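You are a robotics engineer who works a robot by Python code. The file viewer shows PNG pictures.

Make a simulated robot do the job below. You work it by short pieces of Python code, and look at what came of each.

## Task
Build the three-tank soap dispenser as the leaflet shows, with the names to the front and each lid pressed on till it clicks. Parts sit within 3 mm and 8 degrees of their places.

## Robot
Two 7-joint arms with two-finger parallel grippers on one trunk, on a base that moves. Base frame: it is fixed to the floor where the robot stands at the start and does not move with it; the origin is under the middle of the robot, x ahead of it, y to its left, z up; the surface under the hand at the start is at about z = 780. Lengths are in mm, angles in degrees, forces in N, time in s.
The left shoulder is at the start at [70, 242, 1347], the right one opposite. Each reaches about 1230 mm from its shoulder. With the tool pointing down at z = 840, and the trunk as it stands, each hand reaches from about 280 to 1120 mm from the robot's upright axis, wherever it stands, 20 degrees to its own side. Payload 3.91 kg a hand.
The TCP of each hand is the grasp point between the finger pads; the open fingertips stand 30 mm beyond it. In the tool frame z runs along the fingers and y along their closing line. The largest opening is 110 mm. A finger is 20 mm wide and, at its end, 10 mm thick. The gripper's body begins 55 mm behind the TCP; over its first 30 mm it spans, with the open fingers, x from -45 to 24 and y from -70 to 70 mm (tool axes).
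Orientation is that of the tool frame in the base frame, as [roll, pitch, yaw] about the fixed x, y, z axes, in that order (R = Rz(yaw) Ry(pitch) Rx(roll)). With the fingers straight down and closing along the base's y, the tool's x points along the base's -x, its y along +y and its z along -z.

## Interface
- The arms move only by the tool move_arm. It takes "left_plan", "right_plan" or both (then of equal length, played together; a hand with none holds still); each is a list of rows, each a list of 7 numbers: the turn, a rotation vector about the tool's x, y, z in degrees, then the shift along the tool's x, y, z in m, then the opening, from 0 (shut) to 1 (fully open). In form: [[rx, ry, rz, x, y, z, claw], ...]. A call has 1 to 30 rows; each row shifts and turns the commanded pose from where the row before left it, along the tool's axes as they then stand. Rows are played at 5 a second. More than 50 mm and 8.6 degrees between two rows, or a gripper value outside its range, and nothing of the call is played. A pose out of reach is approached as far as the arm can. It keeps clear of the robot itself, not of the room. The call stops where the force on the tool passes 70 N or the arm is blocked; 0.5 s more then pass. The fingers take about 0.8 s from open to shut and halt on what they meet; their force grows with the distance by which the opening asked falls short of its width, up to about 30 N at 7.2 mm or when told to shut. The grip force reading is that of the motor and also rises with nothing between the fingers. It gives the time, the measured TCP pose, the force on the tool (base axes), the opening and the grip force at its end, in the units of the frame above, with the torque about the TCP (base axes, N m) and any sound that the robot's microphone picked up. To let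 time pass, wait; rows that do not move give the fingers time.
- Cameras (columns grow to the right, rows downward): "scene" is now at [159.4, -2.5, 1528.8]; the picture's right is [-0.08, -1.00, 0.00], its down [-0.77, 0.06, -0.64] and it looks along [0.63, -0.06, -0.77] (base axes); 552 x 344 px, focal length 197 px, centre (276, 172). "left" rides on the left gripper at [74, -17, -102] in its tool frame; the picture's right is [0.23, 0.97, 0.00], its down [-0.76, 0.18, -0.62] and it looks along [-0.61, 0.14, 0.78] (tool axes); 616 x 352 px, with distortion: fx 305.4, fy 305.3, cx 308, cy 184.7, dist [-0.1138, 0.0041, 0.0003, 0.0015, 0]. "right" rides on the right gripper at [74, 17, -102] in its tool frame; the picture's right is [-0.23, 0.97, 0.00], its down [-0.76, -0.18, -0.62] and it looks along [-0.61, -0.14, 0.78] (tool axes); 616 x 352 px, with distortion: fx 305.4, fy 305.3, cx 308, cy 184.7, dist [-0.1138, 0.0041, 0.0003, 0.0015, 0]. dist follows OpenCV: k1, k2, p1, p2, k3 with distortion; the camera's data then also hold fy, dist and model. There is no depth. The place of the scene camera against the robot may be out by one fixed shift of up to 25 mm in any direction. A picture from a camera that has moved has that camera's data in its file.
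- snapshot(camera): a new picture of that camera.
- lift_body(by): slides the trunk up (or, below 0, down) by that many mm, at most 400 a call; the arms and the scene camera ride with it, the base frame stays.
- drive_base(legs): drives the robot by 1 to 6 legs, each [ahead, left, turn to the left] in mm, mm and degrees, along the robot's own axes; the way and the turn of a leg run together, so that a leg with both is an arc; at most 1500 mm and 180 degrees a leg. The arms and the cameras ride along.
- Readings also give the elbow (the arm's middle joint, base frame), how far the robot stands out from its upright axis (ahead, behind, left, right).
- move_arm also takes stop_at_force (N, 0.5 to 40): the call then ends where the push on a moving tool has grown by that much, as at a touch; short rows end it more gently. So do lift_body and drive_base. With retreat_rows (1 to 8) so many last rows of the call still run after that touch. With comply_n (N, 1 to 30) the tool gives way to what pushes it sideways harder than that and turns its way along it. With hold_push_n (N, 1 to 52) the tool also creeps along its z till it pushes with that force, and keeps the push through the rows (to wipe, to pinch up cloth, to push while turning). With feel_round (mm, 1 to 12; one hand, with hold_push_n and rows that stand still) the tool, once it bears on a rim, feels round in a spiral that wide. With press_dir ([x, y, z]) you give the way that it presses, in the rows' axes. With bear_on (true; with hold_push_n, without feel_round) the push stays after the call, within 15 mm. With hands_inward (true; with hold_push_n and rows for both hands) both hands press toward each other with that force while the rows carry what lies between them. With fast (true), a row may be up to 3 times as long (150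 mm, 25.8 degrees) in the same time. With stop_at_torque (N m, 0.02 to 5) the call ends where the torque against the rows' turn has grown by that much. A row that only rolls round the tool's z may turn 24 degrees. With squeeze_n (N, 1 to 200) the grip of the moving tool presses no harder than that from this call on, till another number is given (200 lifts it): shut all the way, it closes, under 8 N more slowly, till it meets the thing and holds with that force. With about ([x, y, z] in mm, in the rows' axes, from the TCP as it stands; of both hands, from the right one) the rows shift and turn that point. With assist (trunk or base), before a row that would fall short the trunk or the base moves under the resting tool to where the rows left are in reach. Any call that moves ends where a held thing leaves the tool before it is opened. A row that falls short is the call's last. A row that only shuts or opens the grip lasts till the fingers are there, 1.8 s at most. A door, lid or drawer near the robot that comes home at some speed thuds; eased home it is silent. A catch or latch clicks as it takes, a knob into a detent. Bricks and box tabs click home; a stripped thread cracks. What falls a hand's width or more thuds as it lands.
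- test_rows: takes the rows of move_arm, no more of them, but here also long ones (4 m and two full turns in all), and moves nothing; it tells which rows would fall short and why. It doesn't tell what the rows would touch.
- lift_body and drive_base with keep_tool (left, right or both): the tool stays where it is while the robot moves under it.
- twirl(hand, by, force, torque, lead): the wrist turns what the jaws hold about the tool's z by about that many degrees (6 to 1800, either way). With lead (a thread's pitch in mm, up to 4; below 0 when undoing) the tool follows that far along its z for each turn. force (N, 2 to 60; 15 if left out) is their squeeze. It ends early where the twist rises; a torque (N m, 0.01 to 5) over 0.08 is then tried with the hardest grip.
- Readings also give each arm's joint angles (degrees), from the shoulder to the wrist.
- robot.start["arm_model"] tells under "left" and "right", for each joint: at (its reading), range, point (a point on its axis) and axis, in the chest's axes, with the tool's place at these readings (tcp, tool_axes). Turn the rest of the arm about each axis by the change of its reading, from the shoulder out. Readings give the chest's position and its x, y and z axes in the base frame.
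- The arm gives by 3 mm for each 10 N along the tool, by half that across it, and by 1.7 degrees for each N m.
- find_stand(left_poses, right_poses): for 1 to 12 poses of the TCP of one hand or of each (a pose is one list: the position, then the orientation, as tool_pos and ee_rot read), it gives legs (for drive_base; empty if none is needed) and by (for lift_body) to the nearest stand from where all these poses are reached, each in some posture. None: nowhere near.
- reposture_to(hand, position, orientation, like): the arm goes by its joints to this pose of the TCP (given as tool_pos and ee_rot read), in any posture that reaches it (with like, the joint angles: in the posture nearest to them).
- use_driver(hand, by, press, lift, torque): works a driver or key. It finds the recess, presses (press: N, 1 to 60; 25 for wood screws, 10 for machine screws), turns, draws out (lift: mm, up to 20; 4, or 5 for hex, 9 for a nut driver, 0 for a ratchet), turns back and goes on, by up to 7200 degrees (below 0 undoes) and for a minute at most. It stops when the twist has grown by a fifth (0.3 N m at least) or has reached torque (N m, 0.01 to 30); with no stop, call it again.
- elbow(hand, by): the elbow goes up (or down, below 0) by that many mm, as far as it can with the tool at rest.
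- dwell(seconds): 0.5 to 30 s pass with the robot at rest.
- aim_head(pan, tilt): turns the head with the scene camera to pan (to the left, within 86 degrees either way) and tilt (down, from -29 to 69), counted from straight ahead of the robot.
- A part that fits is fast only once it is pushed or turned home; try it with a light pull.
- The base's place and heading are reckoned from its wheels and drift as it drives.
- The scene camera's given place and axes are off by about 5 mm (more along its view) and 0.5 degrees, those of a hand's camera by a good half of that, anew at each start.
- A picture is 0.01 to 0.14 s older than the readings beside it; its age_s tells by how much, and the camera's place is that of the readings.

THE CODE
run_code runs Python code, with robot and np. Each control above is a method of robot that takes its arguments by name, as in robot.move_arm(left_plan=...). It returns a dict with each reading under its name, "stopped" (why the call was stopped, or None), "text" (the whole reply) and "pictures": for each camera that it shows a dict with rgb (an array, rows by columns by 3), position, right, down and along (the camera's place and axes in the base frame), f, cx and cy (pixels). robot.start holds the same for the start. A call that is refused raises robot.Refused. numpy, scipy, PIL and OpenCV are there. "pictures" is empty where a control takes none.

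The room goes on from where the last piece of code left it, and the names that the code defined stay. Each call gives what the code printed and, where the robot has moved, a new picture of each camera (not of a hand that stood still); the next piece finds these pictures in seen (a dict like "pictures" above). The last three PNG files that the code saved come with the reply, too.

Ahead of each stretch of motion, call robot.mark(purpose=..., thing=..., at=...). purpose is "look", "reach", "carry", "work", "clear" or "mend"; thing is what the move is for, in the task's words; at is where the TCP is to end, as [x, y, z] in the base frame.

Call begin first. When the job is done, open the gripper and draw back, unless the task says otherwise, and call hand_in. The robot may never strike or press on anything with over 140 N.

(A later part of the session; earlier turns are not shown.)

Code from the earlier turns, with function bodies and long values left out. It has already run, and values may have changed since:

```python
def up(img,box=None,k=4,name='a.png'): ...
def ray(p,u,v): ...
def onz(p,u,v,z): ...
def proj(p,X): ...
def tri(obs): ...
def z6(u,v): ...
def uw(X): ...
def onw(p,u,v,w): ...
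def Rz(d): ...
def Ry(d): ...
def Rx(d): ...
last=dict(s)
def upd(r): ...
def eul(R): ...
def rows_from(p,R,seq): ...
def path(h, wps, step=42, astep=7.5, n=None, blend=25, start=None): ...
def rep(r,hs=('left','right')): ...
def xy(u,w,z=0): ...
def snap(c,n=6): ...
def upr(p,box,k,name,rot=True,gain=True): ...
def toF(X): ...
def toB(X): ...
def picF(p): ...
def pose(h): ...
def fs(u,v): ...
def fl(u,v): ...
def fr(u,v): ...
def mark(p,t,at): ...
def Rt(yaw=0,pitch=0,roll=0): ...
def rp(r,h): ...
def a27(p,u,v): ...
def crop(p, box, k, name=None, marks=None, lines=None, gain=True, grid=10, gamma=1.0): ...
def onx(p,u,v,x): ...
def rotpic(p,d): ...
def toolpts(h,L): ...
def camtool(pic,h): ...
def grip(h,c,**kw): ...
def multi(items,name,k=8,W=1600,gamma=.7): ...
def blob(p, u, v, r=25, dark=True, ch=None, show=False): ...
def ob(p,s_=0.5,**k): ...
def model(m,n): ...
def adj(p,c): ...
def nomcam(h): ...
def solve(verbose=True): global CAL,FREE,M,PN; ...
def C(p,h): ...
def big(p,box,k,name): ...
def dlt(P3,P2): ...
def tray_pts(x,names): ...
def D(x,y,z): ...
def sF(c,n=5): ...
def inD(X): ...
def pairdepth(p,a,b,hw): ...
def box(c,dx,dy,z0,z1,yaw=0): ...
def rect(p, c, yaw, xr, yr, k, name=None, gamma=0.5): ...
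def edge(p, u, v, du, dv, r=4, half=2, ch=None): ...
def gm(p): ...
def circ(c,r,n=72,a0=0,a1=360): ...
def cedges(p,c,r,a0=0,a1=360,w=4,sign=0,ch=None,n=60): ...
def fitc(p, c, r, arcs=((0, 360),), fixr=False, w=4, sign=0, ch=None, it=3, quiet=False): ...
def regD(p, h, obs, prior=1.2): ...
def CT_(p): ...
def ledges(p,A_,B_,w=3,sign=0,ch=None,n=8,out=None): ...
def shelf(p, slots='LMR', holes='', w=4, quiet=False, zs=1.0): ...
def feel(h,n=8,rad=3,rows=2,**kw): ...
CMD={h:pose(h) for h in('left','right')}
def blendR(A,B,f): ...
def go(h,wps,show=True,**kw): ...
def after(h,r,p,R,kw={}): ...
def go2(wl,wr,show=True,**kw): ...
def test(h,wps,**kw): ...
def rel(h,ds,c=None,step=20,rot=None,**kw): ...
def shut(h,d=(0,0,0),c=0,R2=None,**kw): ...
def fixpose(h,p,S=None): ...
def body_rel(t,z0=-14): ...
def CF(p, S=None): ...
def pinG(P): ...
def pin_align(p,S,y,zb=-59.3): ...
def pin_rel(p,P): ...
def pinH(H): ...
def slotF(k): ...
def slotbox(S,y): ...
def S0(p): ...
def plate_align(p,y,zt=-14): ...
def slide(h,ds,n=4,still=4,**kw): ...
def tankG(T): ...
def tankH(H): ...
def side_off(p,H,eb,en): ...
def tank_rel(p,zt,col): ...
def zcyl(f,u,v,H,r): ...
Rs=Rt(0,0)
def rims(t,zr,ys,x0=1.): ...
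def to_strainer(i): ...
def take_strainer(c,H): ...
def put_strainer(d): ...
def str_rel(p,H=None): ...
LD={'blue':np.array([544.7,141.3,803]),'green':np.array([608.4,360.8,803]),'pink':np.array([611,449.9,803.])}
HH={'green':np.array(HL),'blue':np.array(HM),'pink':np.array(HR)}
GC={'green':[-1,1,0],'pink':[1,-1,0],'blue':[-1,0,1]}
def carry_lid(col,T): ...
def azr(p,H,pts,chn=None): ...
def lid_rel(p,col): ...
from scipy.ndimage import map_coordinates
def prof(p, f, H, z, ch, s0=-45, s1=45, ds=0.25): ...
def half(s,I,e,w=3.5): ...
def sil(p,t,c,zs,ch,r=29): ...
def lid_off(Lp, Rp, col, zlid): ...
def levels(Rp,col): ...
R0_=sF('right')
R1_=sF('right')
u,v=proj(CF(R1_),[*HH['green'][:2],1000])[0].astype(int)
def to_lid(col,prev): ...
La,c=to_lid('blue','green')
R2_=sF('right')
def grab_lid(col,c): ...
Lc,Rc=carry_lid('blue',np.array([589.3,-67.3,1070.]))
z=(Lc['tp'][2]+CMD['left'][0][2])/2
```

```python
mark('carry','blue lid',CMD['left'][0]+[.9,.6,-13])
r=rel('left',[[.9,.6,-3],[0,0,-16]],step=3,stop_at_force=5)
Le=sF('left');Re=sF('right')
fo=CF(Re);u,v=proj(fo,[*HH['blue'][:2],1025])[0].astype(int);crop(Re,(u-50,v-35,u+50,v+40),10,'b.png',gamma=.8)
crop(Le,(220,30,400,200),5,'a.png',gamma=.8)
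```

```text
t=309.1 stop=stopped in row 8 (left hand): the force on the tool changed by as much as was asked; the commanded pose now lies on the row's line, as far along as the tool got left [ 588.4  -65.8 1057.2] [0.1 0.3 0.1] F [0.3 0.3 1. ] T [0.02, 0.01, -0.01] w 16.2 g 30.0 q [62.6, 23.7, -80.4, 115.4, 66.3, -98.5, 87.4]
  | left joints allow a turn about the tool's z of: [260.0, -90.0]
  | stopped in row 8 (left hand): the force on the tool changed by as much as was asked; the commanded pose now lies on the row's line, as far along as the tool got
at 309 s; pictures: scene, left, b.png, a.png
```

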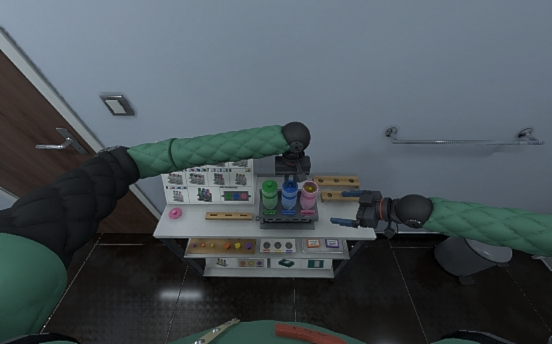

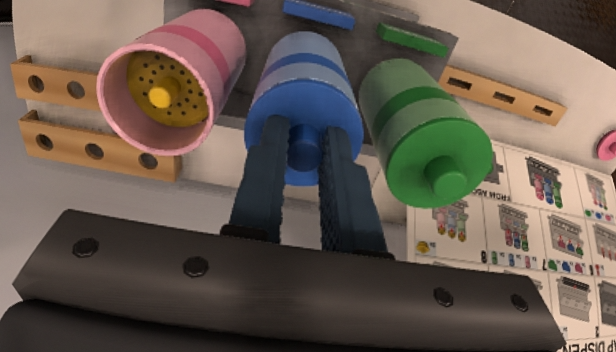

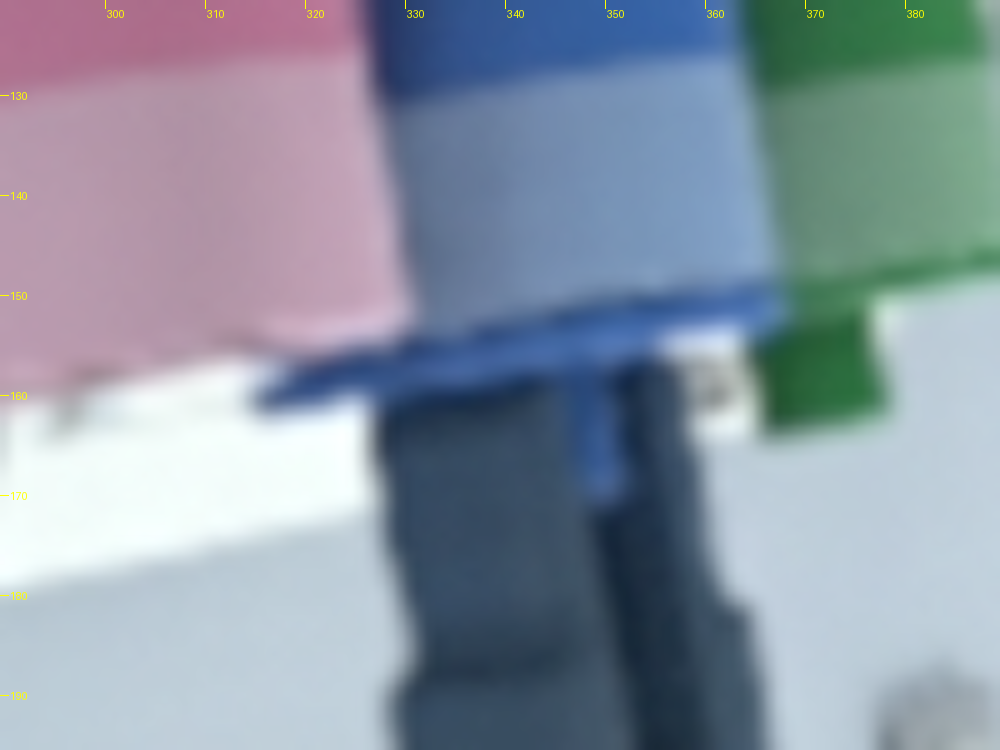

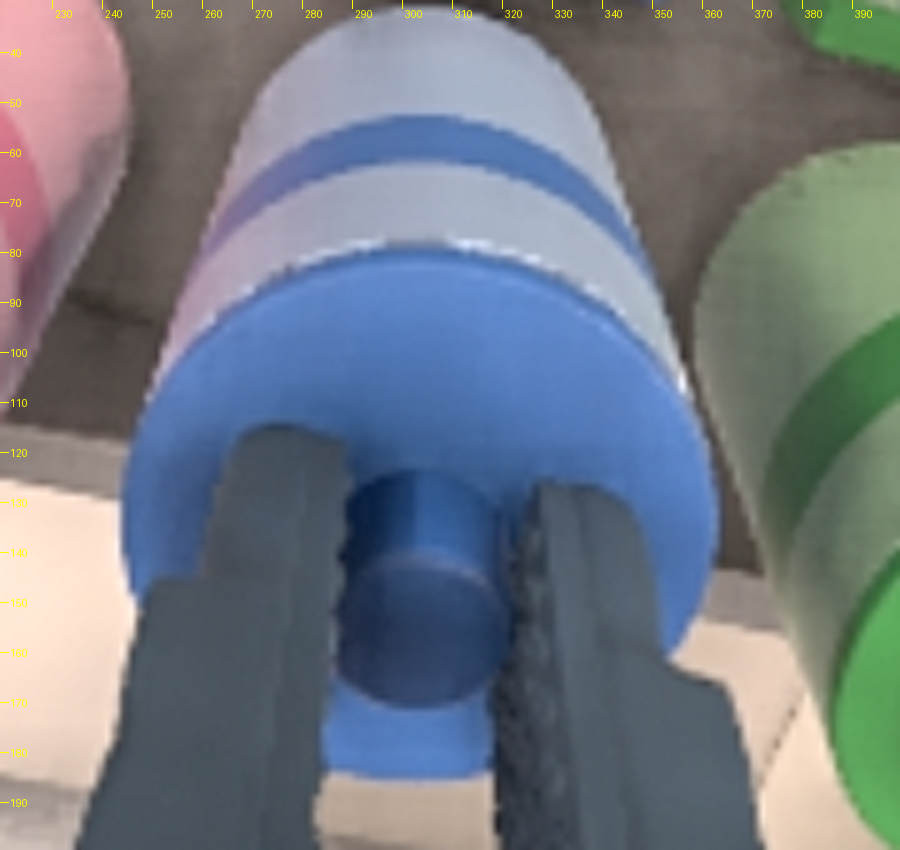

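```python
def press_lid(col):
    mark('work',col+' lid',CMD['left'][0]+[0,0,-1])
    r=rel('left',[[0,0,-12]],step=2,stop_at_force=20)
    assert 'snap' in r['text'] or 'click' in r['text']
    a=sF('right');levels(a,col)
    mark('work',col+' lid',CMD['left'][0]+[0,0,2.3])
    rel('left',[[0,0,2.4]],step=1.2,stop_at_force=4)
    b=sF('right');levels(b,col)
    u,v=proj(CF(b),[*HH[col][:2],1000])[0].astype(int);v0=max(v-110,0)
    crop(a,(u-60,v0,u+45,v+50),6,'a.png',gamma=.8);crop(b,(u-60,v0,u+45,v+50),6,'b.png',gamma=.8)
press_lid('blue')
```

```text
t=311.0 stop=stopped in row 7 (left hand): the force on the tool changed by as much as was asked; the commanded pose now lies on the row's line, as far along as the tool got left [ 589.7  -67.3 1056.9] [0.1 0.3 0.1] F [-1.6  0.   3.2] T [-0.01, 0.03, 0.01] w 16.2 g 29.3 q [62.5, 23.7, -80.3, 115.3, 66.2, -98.5, 87.3]
  | left joints allow a turn about the tool's z of: [260.0, -90.0]
  | heard: snap
  | stopped in row 7 (left hand): the force on the tool changed by as much as was asked; the commanded pose now lies on the row's line, as far along as the tool got
[[981.34, 998.03, 1021.57], [980.84, 998.1]]
t=312.0 stop=None left [ 589.8  -67.4 1058.2] [0.1 0.2 0.1] F [-0.1  1.  -0.6] T [0.01, 0.01, 0.01] w 16.2 g 29.6 q [62.6, 23.8, -80.2, 115.4, 66.2, -98.6, 87.3]
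  | left joints allow a turn about the tool's z of: [260.0, -90.0]
[[982.63, 998.29, 1023.05], [980.74, 998.01]]
at 312 s; pictures: scene, a.png, b.png
```

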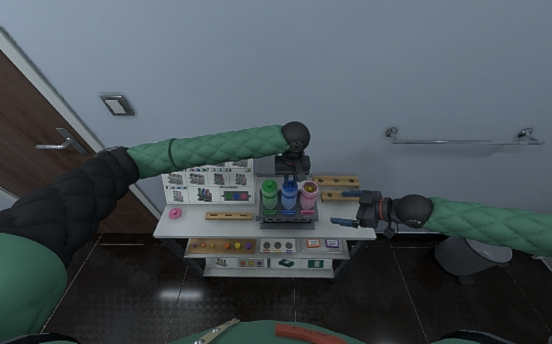

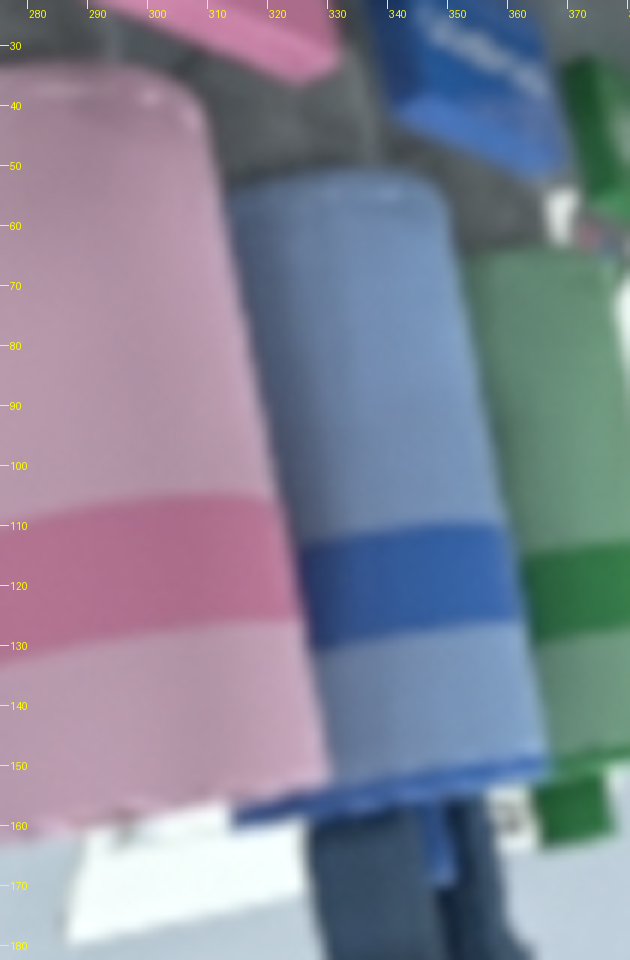

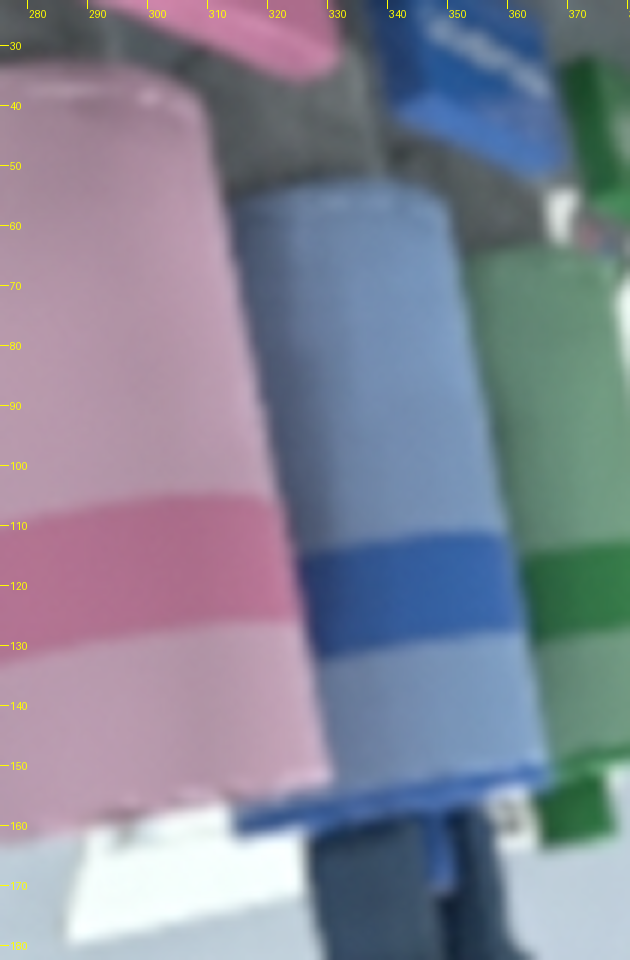

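```python
t=CT_(Le);o=rims(t,1020.8-1057,[-74])
mark('work','blue lid',CMD['left'][0]+[0,0,-2])
r=rel('left',[[0,0,-6]],step=2,stop_at_force=4)
PB=CMD['left'][0].copy()
La,c=to_lid('pink','blue')
R2_=sF('right');levels(R2_,'blue');crop(R2_,(220,10,440,210),5,'b.png',gamma=.8)
q=CMD['left'][0]
test('left',[(q+[0,0,20],Rs,0),(np.array([594,130,1104]),Rs,0),(np.array([588,-135,1102]),Rs,0),(np.array([588,-141,1045]),Rs,0)],step=50)
```

```text
[-0.94, -73.79, -36.2] 25.81 [-0.52, -74.29, -36.2] 28.88
t=313.4 stop=stopped in row 5 (left hand): the force on the tool changed by as much as was asked; the commanded pose now lies on the row's line, as far along as the tool got left [ 590.1  -66.8 1056.5] [0.1 0.2 0.1] F [-0.3 -1.   2. ] T [0.0, 0.01, -0.02] w 16.2 g 30.6 q [62.4, 23.8, -80.3, 115.2, 66.1, -98.6, 87.2]
  | left joints allow a turn about the tool's z of: [260.0, -90.0]
  | stopped in row 5 (left hand): the force on the tool changed by as much as was asked; the commanded pose now lies on the row's line, as far along as the tool got
t=314.1 stop=None left [ 590.2  -67.  1056.3] [0.2 0.3 0.1] F [-0.  -0.1  0.5] T [-0.02, 0.03, 0.03] w 30.2 g 0.1 q [62.4, 23.7, -80.3, 115.2, 66.1, -98.6, 87.2]
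  | left joints allow a turn about the tool's z of: [260.0, -90.0]
t=318.5 stop=None left [613.9 453.2 853.6] [-0.2  0.3 -0.3] F [-0.4 -0.4  0.1] T [-0.0, -0.01, 0.01] w 35.5 g 0.0 q [46.5, 67.2, -79.1, 105.5, 65.2, -66.4, 41.4]
  | left joints allow a turn about the tool's z of: [210.0, -130.0]
circle [-0.8, -3.44, -64.99] r 29.2 n 39 mad 0.08
[[980.51, 997.77, 1020.93], [980.2, 997.78]]
every row is in reach
at 318 s; pictures: scene, left, a.png, b.png
```

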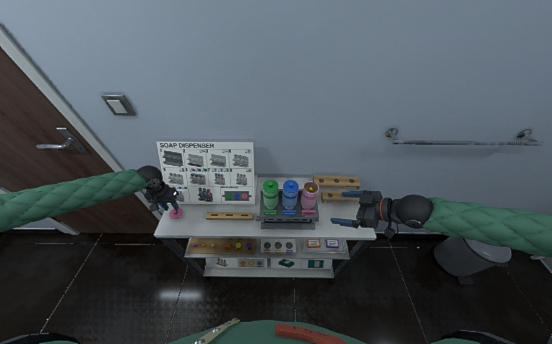

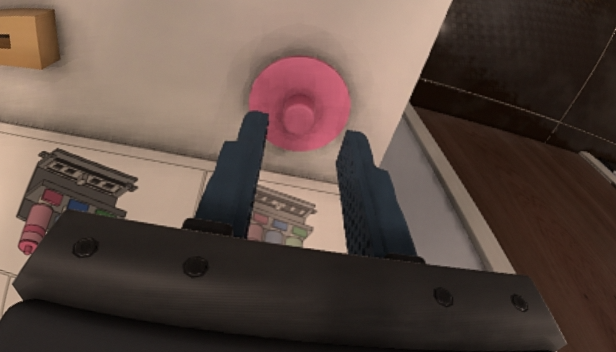

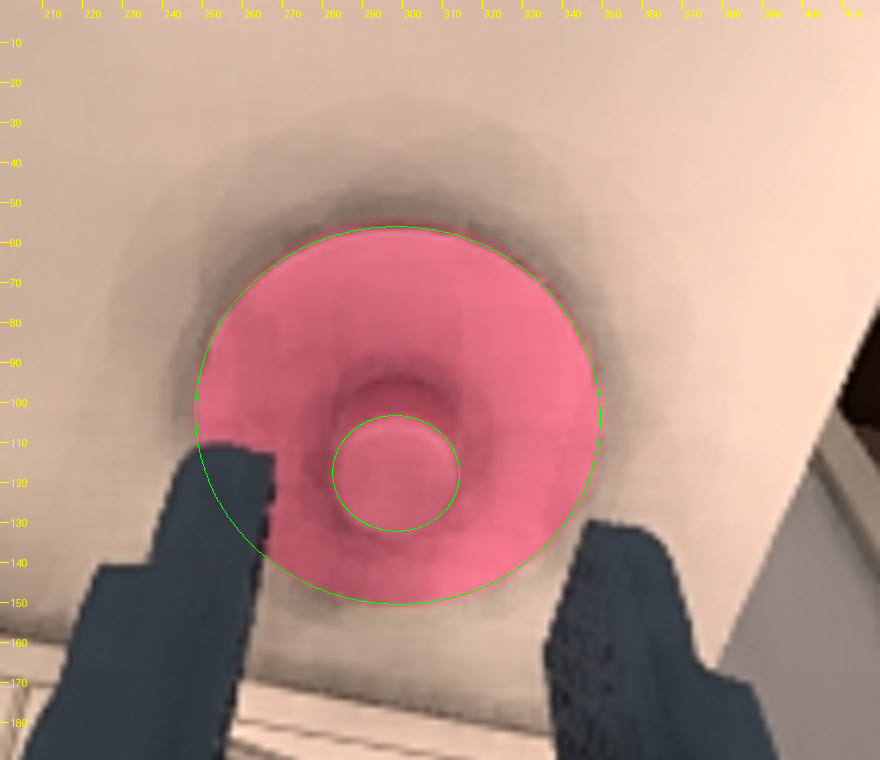

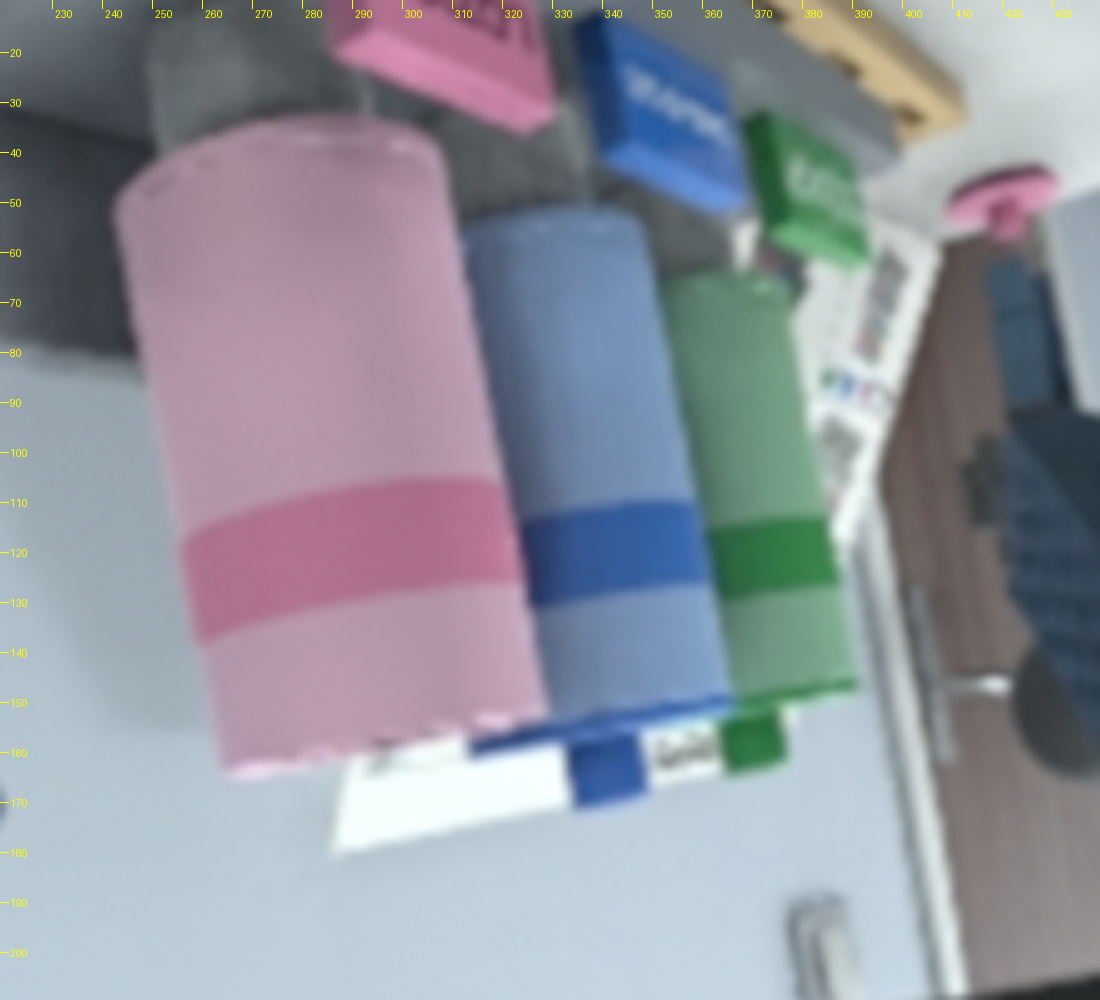

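```python
grab_lid('pink',c)
Lc,Rc=carry_lid('pink',np.array([589.3,-140.5,1070.]))
z=(Lc['tp'][2]+CMD['left'][0][2])/2
d=lid_off(Lc,Rc,'pink',z-33.2)
fo=CF(Rc)
for zs in([985,988,991],[1003,1008,1013]):
    s,I,n=prof(Rc,fo,HH['pink'],zs,[2,-1,-1]);print(half(s,I,-29,4),half(s,I,29,4))
```

```text
t=319.7 stop=None left [613.7 448.9 820.2] [-0.1 -0.1 -0.1] F [ 1.  -0.2  2.4] T [0.09, 0.0, -0.03] w 28.3 g 0.0 q [46.0, 65.4, -81.2, 103.0, 63.7, -63.8, 41.9]
  | left joints allow a turn about the tool's z of: [220.0, -130.0]
t=320.5 stop=None left [614.3 447.9 821.1] [-0.1 -0.1 -0.1] F [-0.6  1.4  4.3] T [-0.01, 0.04, -0.03] w 16.5 g 30.1 q [46.0, 65.4, -81.2, 103.0, 63.8, -63.8, 42.0]
  | left joints allow a turn about the tool's z of: [220.0, -130.0]
  !! off by [-1.5 -2.8 -0.5]
t=325.1 stop=None left [ 587.8 -143.3 1069.5] [-0.1 -0.1 -0.1] F [-1.  -0.2  0.1] T [-0.01, 0.02, 0.03] w 16.5 g 29.5 q [63.4, 15.5, -80.4, 110.3, 66.0, -99.9, 90.0]
  | left joints allow a turn about the tool's z of: [260.0, -90.0]
obs tank 29.93 29.65 disc -29.48 28.85 plug -25.8 24.67
circle [-0.75, -0.44, -31.5] r 29.14 n 22 mad 0.04
circle [0.19, 2.86, -74.83] r 29 n 19 mad 0.14
sil [[1.95, 27.28], [5.28, 26.04], [6.02, 29.21], [3.07, 28.69]]
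tank-lid [1.66, 4.63] band [0.94, 3.3]
-28.56779923681765 30.332674305636147
-28.177486790361392 30.011924337633744
at 325 s; pictures: scene, left, a.png, b.png
```

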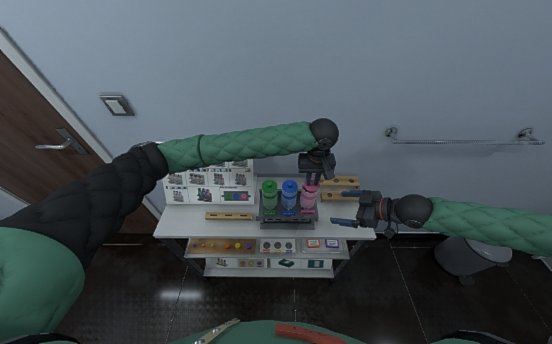

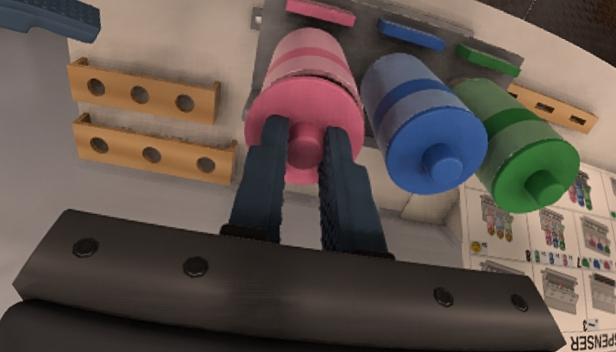

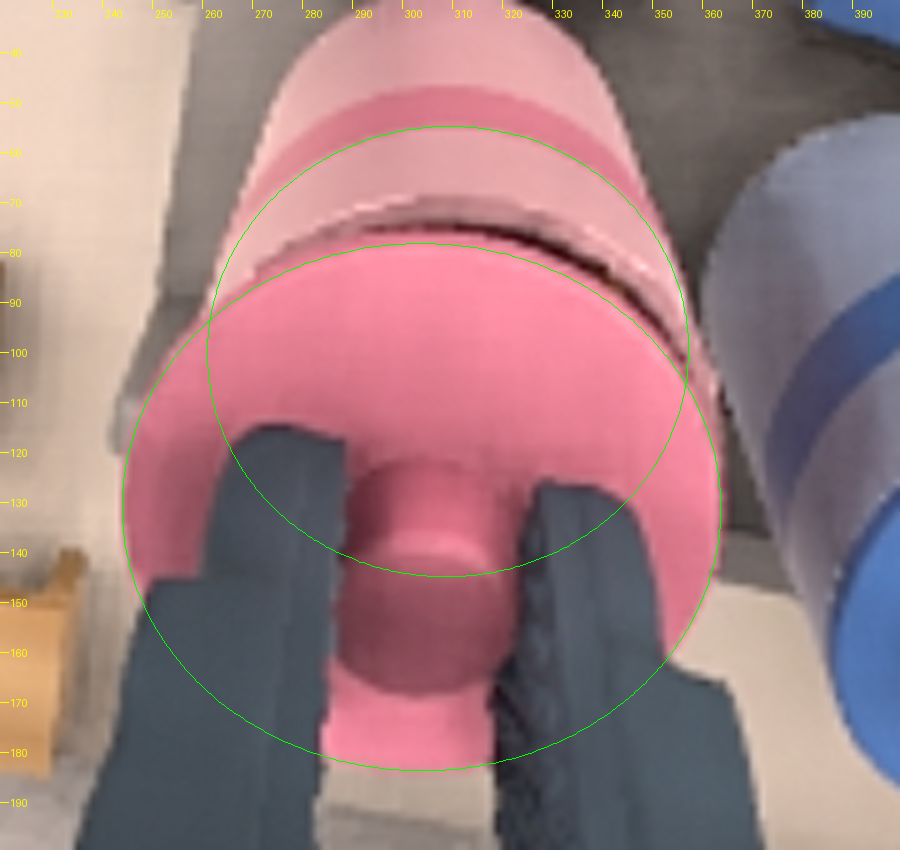

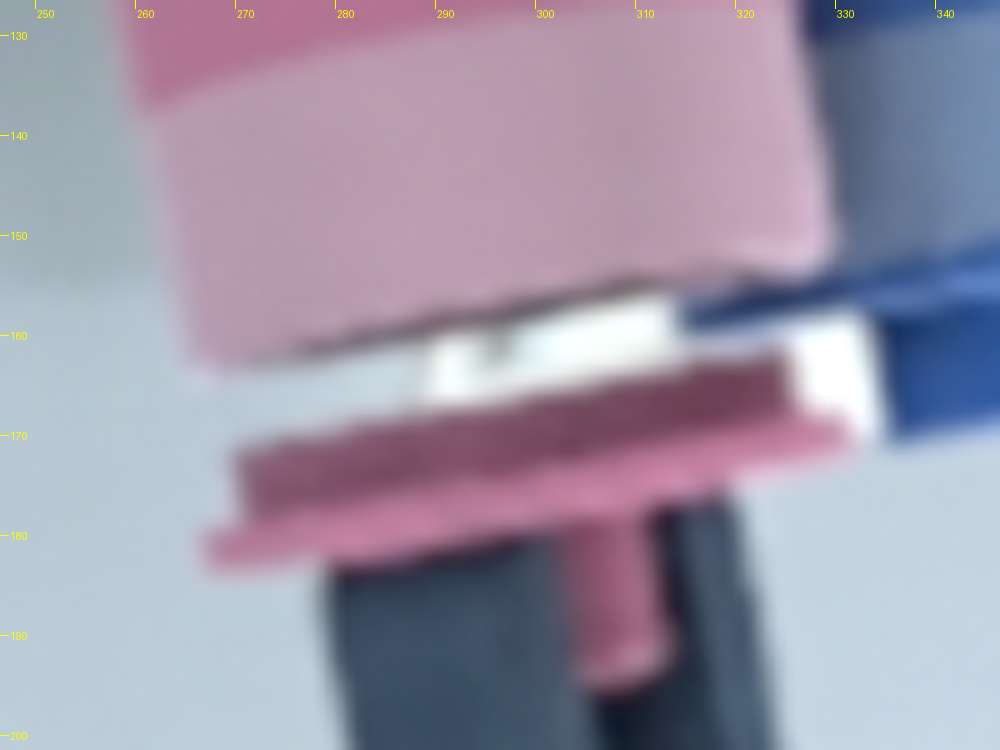

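```python
mark('carry','pink lid',CMD['left'][0]+[.8,2.9,-13])
r=rel('left',[[.8,2.9,-3],[0,0,-2]],step=4)
Ld=sF('left');Rd=sF('right')
z=(Ld['tp'][2]+CMD['left'][0][2])/2
d=lid_off(Ld,Rd,'pink',z-33.2)
fo=CF(Rd)
for zs in([985,988,991],[1003,1008,1013]):
    s,I,n=prof(Rd,fo,HH['pink'],zs,[2,-1,-1]);print(half(s,I,-29,4),half(s,I,29,4),n)
sil(Ld,CT_(Ld),np.array([-.7,-.4,0.]),[-78,-88,-98,-108],[1,1,1])
```

```text
t=325.8 stop=None left [ 588.  -140.8 1064.6] [-0.1 -0.1 -0.1] F [-1.5 -0.5 -0.7] T [-0.02, -0.01, 0.01] w 16.5 g 29.6 q [63.1, 15.9, -80.5, 110.4, 65.7, -99.7, 89.7]
  | left joints allow a turn about the tool's z of: [260.0, -90.0]
obs tank 29.89 29.68 disc -27.69 29.8 plug -24.17 25.98
circle [-0.73, -0.46, -31.5] r 29.16 n 22 mad 0.05
circle [-0.17, -0.56, -69.84] r 29 n 19 mad 0.16
sil [[-0.1, 28.46], [-0.22, 28.21], [-0.76, 29.7], [-0.51, 29.87]]
tank-lid [-0.68, -0.52] band [0.56, -0.1]
-28.43534789776895 30.330689255280287 [-0.8  0.6  0. ]
-28.08239915636425 30.022123005150696 [-0.8  0.6  0. ]
[-0.21, 0.98, 0.0] [[-1.6, 28.28], [-2.07, 29.78], [0.04, 29.91], [-0.5, 29.87]]
at 326 s; pictures: scene, left, a.png, b.png
```

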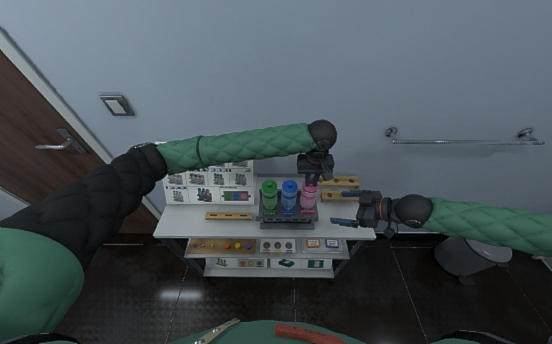

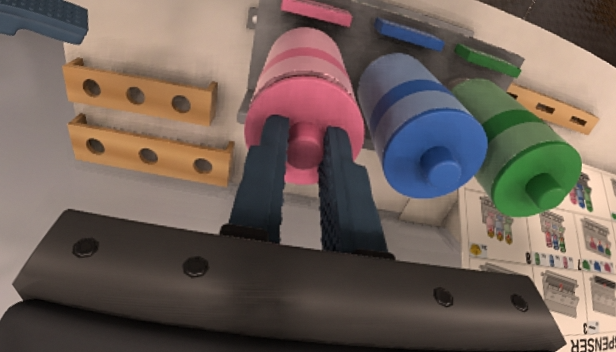

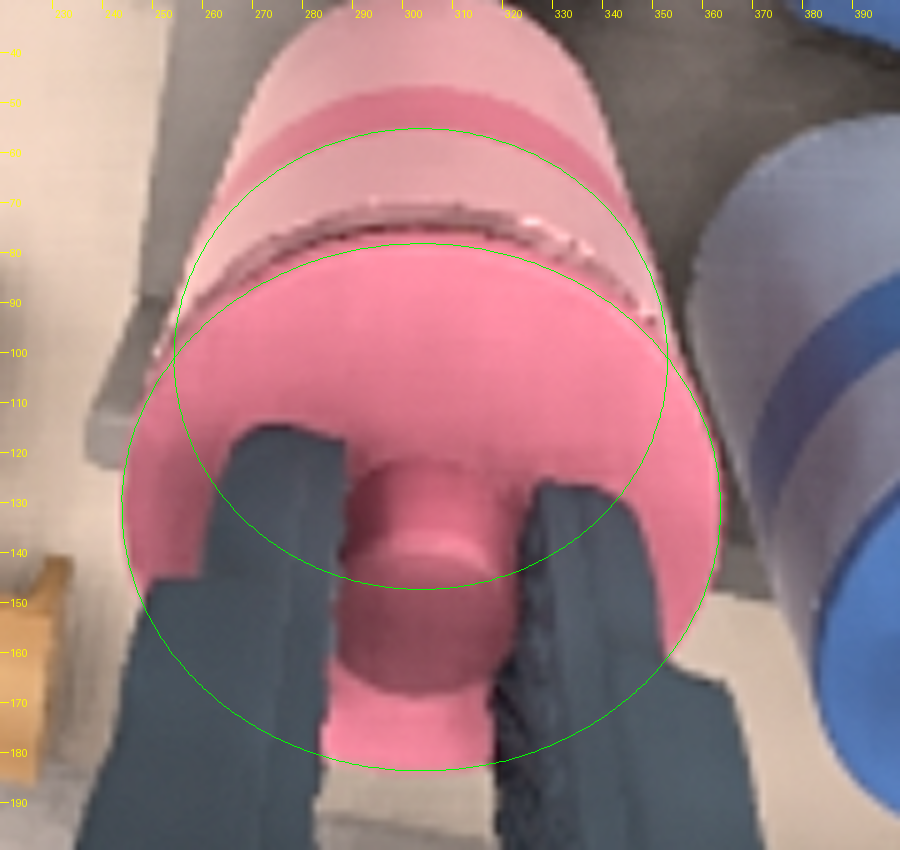

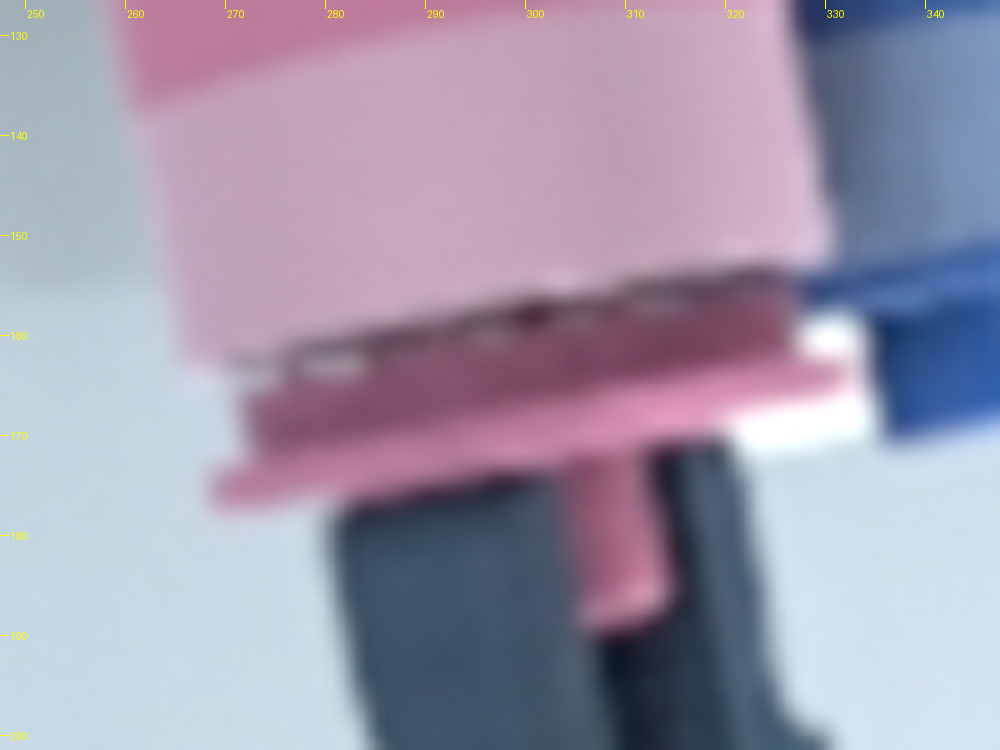

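```python
mark('carry','pink lid',CMD['left'][0]+[0,0,-8])
r=rel('left',[[0,0,-14]],step=3,stop_at_force=5)
assert pose('left')[0][2]<1059
press_lid('pink')
```

```text
t=327.5 stop=stopped in row 6 (left hand): the force on the tool changed by as much as was asked; the commanded pose now lies on the row's line, as far along as the tool got left [ 589.3 -138.9 1057.6] [-0.1 -0.1 -0.1] F [ 0.5 -0.4  0.7] T [0.01, 0.03, -0.03] w 16.5 g 30.3 q [62.7, 16.0, -80.8, 110.1, 65.1, -99.3, 89.5]
  | left joints allow a turn about the tool's z of: [260.0, -90.0]
  | stopped in row 6 (left hand): the force on the tool changed by as much as was asked; the commanded pose now lies on the row's line, as far along as the tool got
t=329.5 stop=stopped in row 7 (left hand): the force on the tool changed by as much as was asked; the commanded pose now lies on the row's line, as far along as the tool got left [ 589.  -139.8 1056.5] [-0.   0.  -0.1] F [0.8 0.6 2.6] T [-0.03, -0.05, 0.01] w 16.5 g 29.8 q [62.6, 15.9, -80.7, 110.0, 65.0, -99.3, 89.3]
  | left joints allow a turn about the tool's z of: [260.0, -90.0]
  | heard: snap
  | stopped in row 7 (left hand): the force on the tool changed by as much as was asked; the commanded pose now lies on the row's line, as far along as the tool got
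[[980.82, 998.07, 1021.3], [980.88, 997.96]]
t=330.5 stop=None left [ 588.  -140.1 1057.3] [-0.  -0.1 -0.1] F [ 0.4 -0.5 -1.6] T [-0.01, -0.02, 0.02] w 16.5 g 29.9 q [62.6, 16.1, -80.7, 110.2, 65.1, -99.4, 89.4]
  | left joints allow a turn about the tool's z of: [260.0, -90.0]
[[982.29, 997.35, 1022.52], [980.77, 997.84]]
at 331 s; pictures: scene, left, a.png, b.png
```

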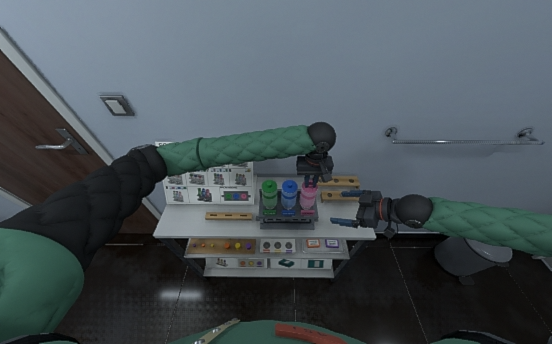

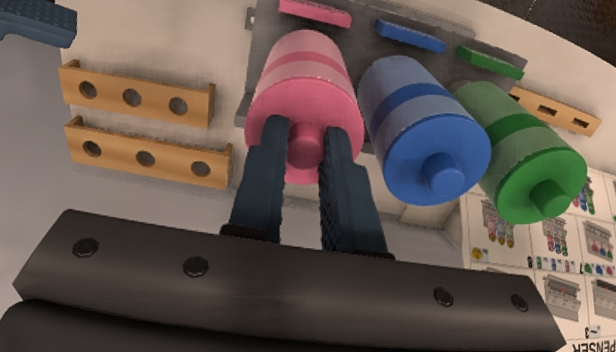

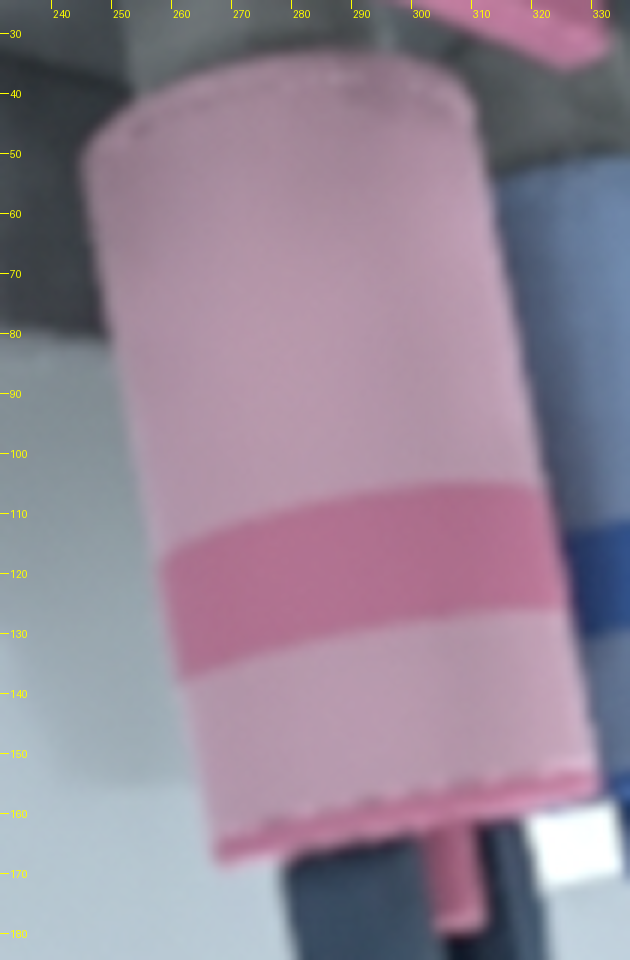

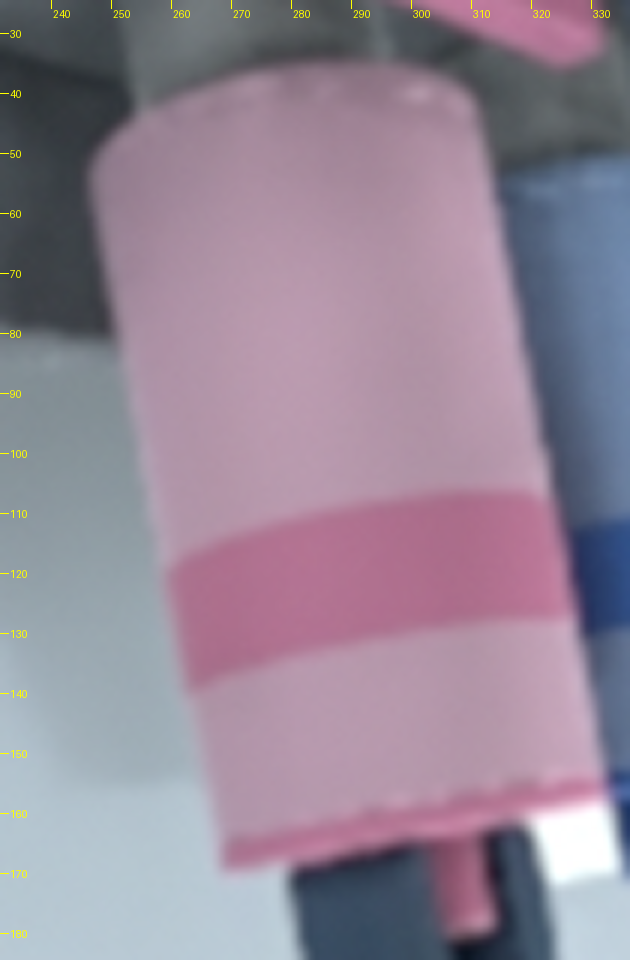

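```python
mark('work','pink lid',CMD['left'][0]+[0,0,-2])
r=rel('left',[[0,0,-6]],step=2,stop_at_force=4)
Pl=np.array([455,140,1030.]);Rl=Rt(-42,32)
mark('clear','pink lid',Pl)
shut('left',c=.27)
q=CMD['left'][0].copy()
wl=[(q+[0,0,40],Rs,.27),(np.array([520,-10,1105]),Rt(-18,14),.7),(Pl,Rl,1)]
wr=[(np.array([455,-315,1040.]),Rt(58,42),1)]
r=go2(wl,wr,step=26,blend=14)
Lf=sF('left');Rf=sF('right');Sf=sF('scene')
crop(Lf,(100,0,450,240),3,'a.png',gamma=.8)
crop(Rf,(180,0,480,240),4,'b.png',gamma=.8)
crop(Sf,(230,160,350,250),9,'c.png',gamma=.8)
```

```text
t=331.9 stop=stopped in row 4 (left hand): the force on the tool changed by as much as was asked; the commanded pose now lies on the row's line, as far along as the tool got left [ 588.6 -141.  1055.8] [-0.   0.  -0.1] F [0.  1.1 1.4] T [0.0, 0.03, 0.05] w 16.5 g 29.9 q [62.5, 15.9, -80.7, 110.0, 65.0, -99.4, 89.3]
  | left joints allow a turn about the tool's z of: [260.0, -90.0]
  | stopped in row 4 (left hand): the force on the tool changed by as much as was asked; the commanded pose now lies on the row's line, as far along as the tool got
t=332.4 stop=None left [ 588.8 -141.1 1055.7] [ 0.   0.1 -0.1] F [-0.3 -1.   0.3] T [-0.02, -0.0, 0.0] w 30.4 g 0.2 q [62.5, 15.9, -80.7, 109.9, 65.1, -99.5, 89.3]
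  | left joints allow a turn about the tool's z of: [260.0, -90.0]
  !! off by [ 13.5 -26.4  14.5]
  !! off by [ 1.9  4.1 -0.1]
t=335.7 stop=None left [ 468.5  113.6 1044.5] [ -0.9 -28.6 -37.2] F [0.7 0.2 0.1] T [0.01, -0.02, 0.0] w 105.5 g 0.1 q [59.8, 55.6, -92.8, 144.4, 34.1, -70.4, 56.7]
  | left hand out of reach, approached as far as the arm can: row 14 (row 14: joint 4 at its end (1 is at the shoulder); short by 9.0 mm and 1.0 degrees)
  | left joints allow a turn about the tool's z of: [270.0, -200.0]
  | right joints allow a turn about the tool's z of: [170.0, -170.0]
t=335.7 stop=None right [ 456.9 -310.9 1039.9] [ -0.  -42.9  58.3] F [-0.3 -0.6 -0.7] T [0.02, 0.04, 0.05] w 107.5 g 0.1 q [45.4, 89.2, -83.1, 139.5, 60.8, -24.1, -2.6]
  | left hand out of reach, approached as far as the arm can: row 14 (row 14: joint 4 at its end (1 is at the shoulder); short by 9.0 mm and 1.0 degrees)
  | left joints allow a turn about the tool's z of: [270.0, -200.0]
  | right joints allow a turn about the tool's z of: [170.0, -170.0]
at 336 s; pictures: scene, right, left, a.png, b.png, c.png
```

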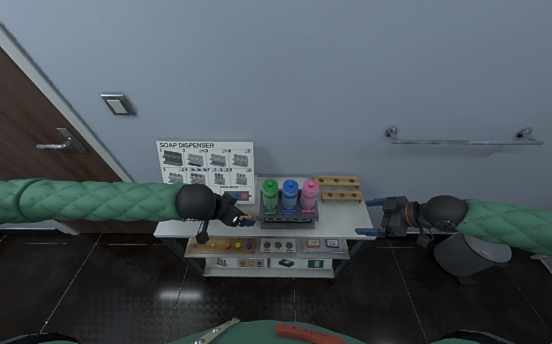

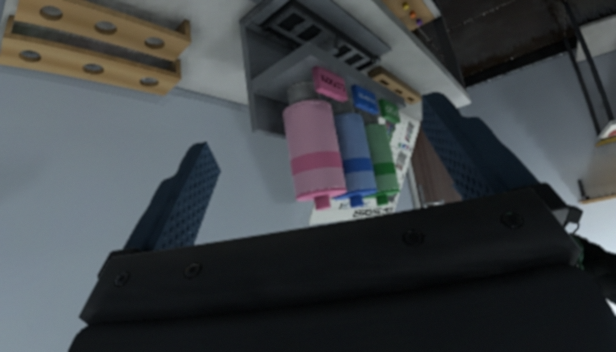

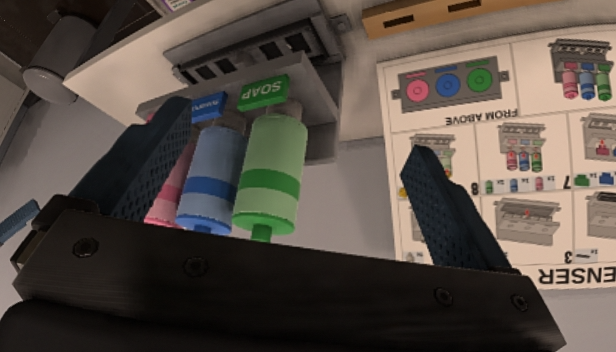

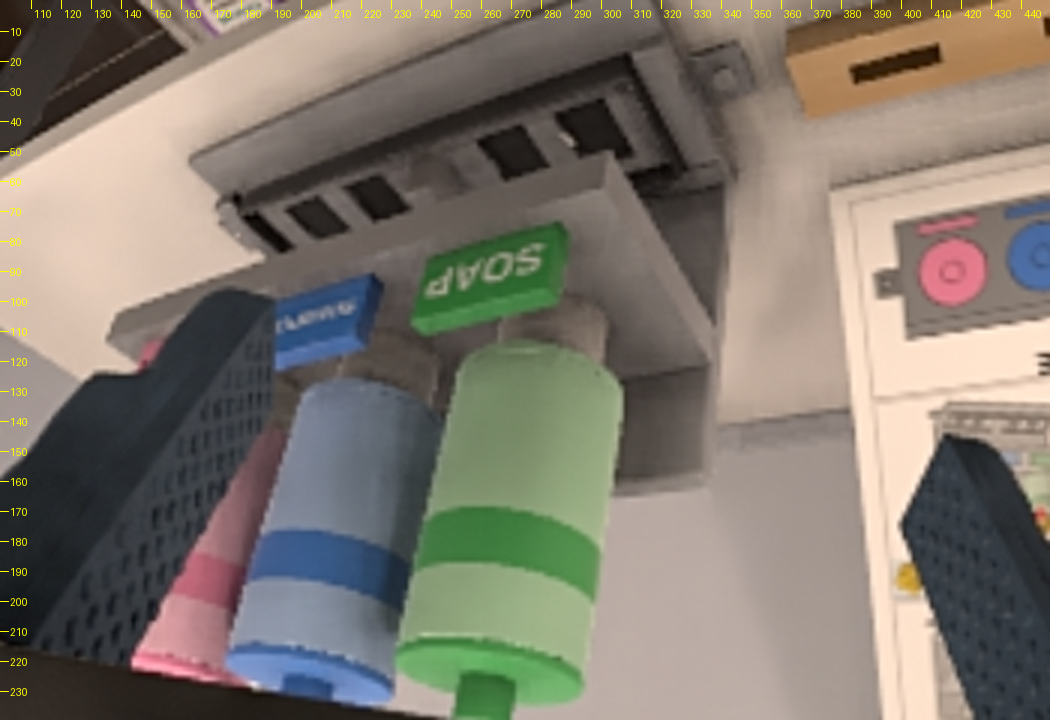

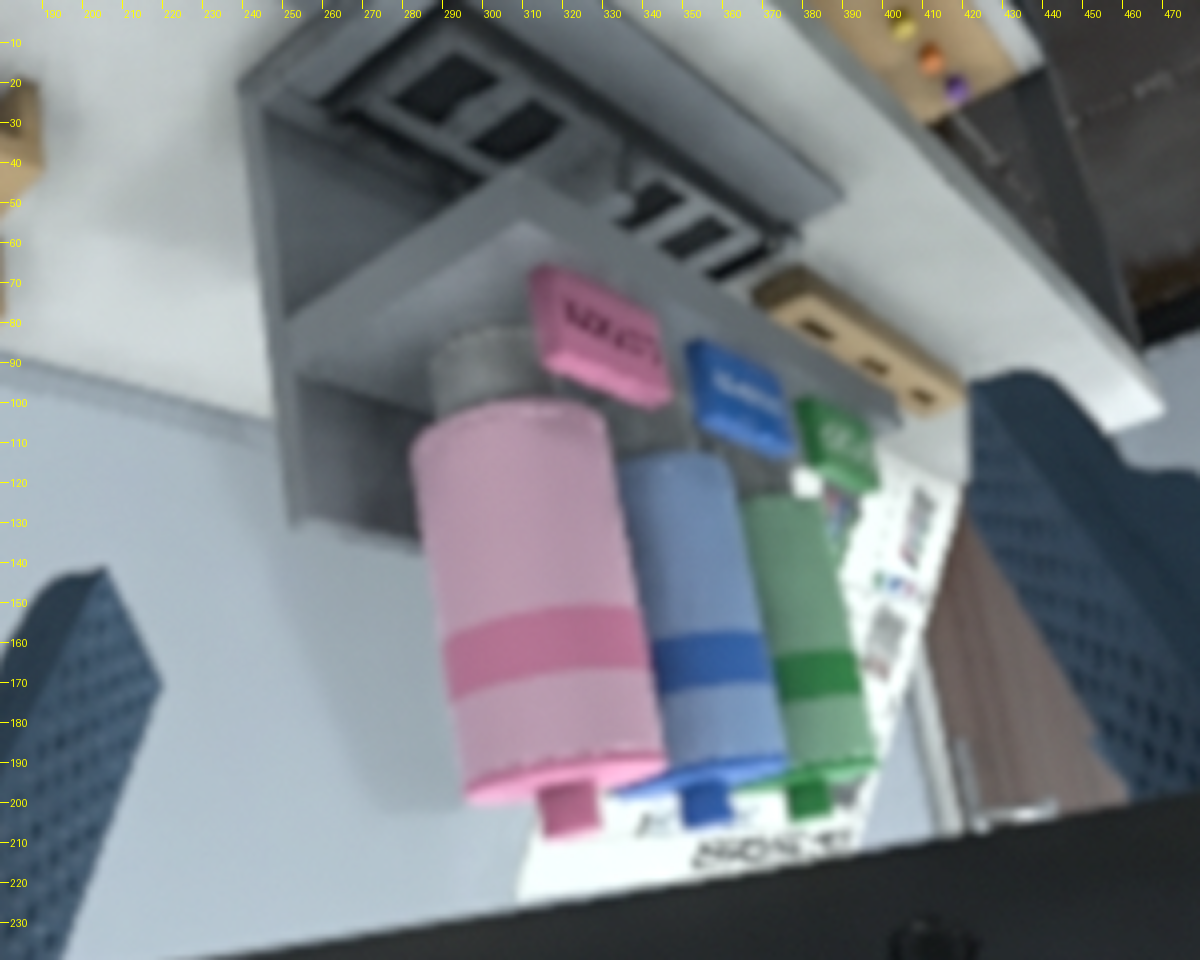

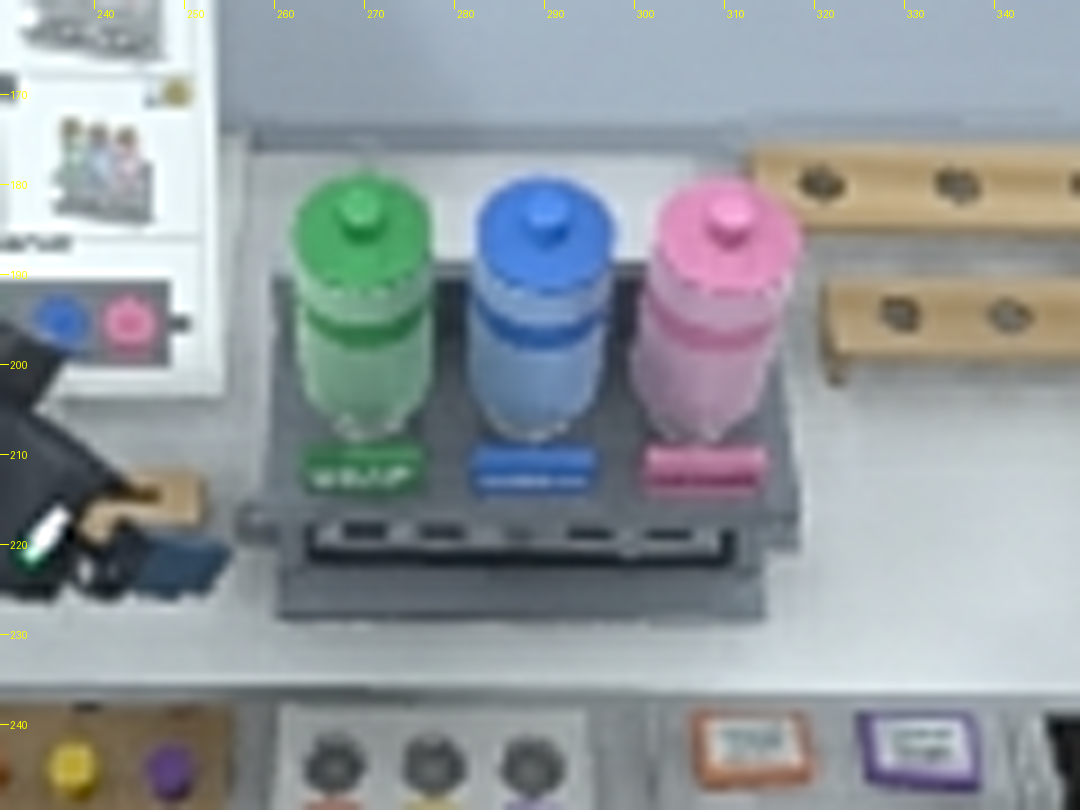

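```python
fo=CF(Rf);o=fo['position']
for cl,H in HH.items():
    a=(H-o)[:2];a=a/np.linalg.norm(a);n=np.array([-a[1],a[0]]);z=np.arange(905,1040,.25);I=0
    for s in(12,15,18,21):
        xy=H[:2]+s*n-a*np.sqrt(29**2-s*s);uv=proj(fo,np.c_[np.tile(xy,(len(z),1)),z])
        I=I+map_coordinates(Rf['rgb'].astype(float).sum(2),[uv[:,1],uv[:,0]],order=3)
    print(cl,[round(float(half(z,I,e,4)),1) for e in(921,981,999)])
im=crop(Lf,(370,20,616,180),5,gamma=.9,grid=1000).rotate(180);im.save('a.png')
im=crop(Lf,(130,0,350,240),4,gamma=.8,grid=1000).rotate(180);im.save('b.png')
print(last['left_gripper_width'],last['right_gripper_width'])
```

```text
green [921.0, 980.4, 998.0]
blue [920.1, 980.3, 998.0]
pink [920.4, 980.2, 998.1]
105.5 107.5
at 336 s; pictures: a.png, b.png
```

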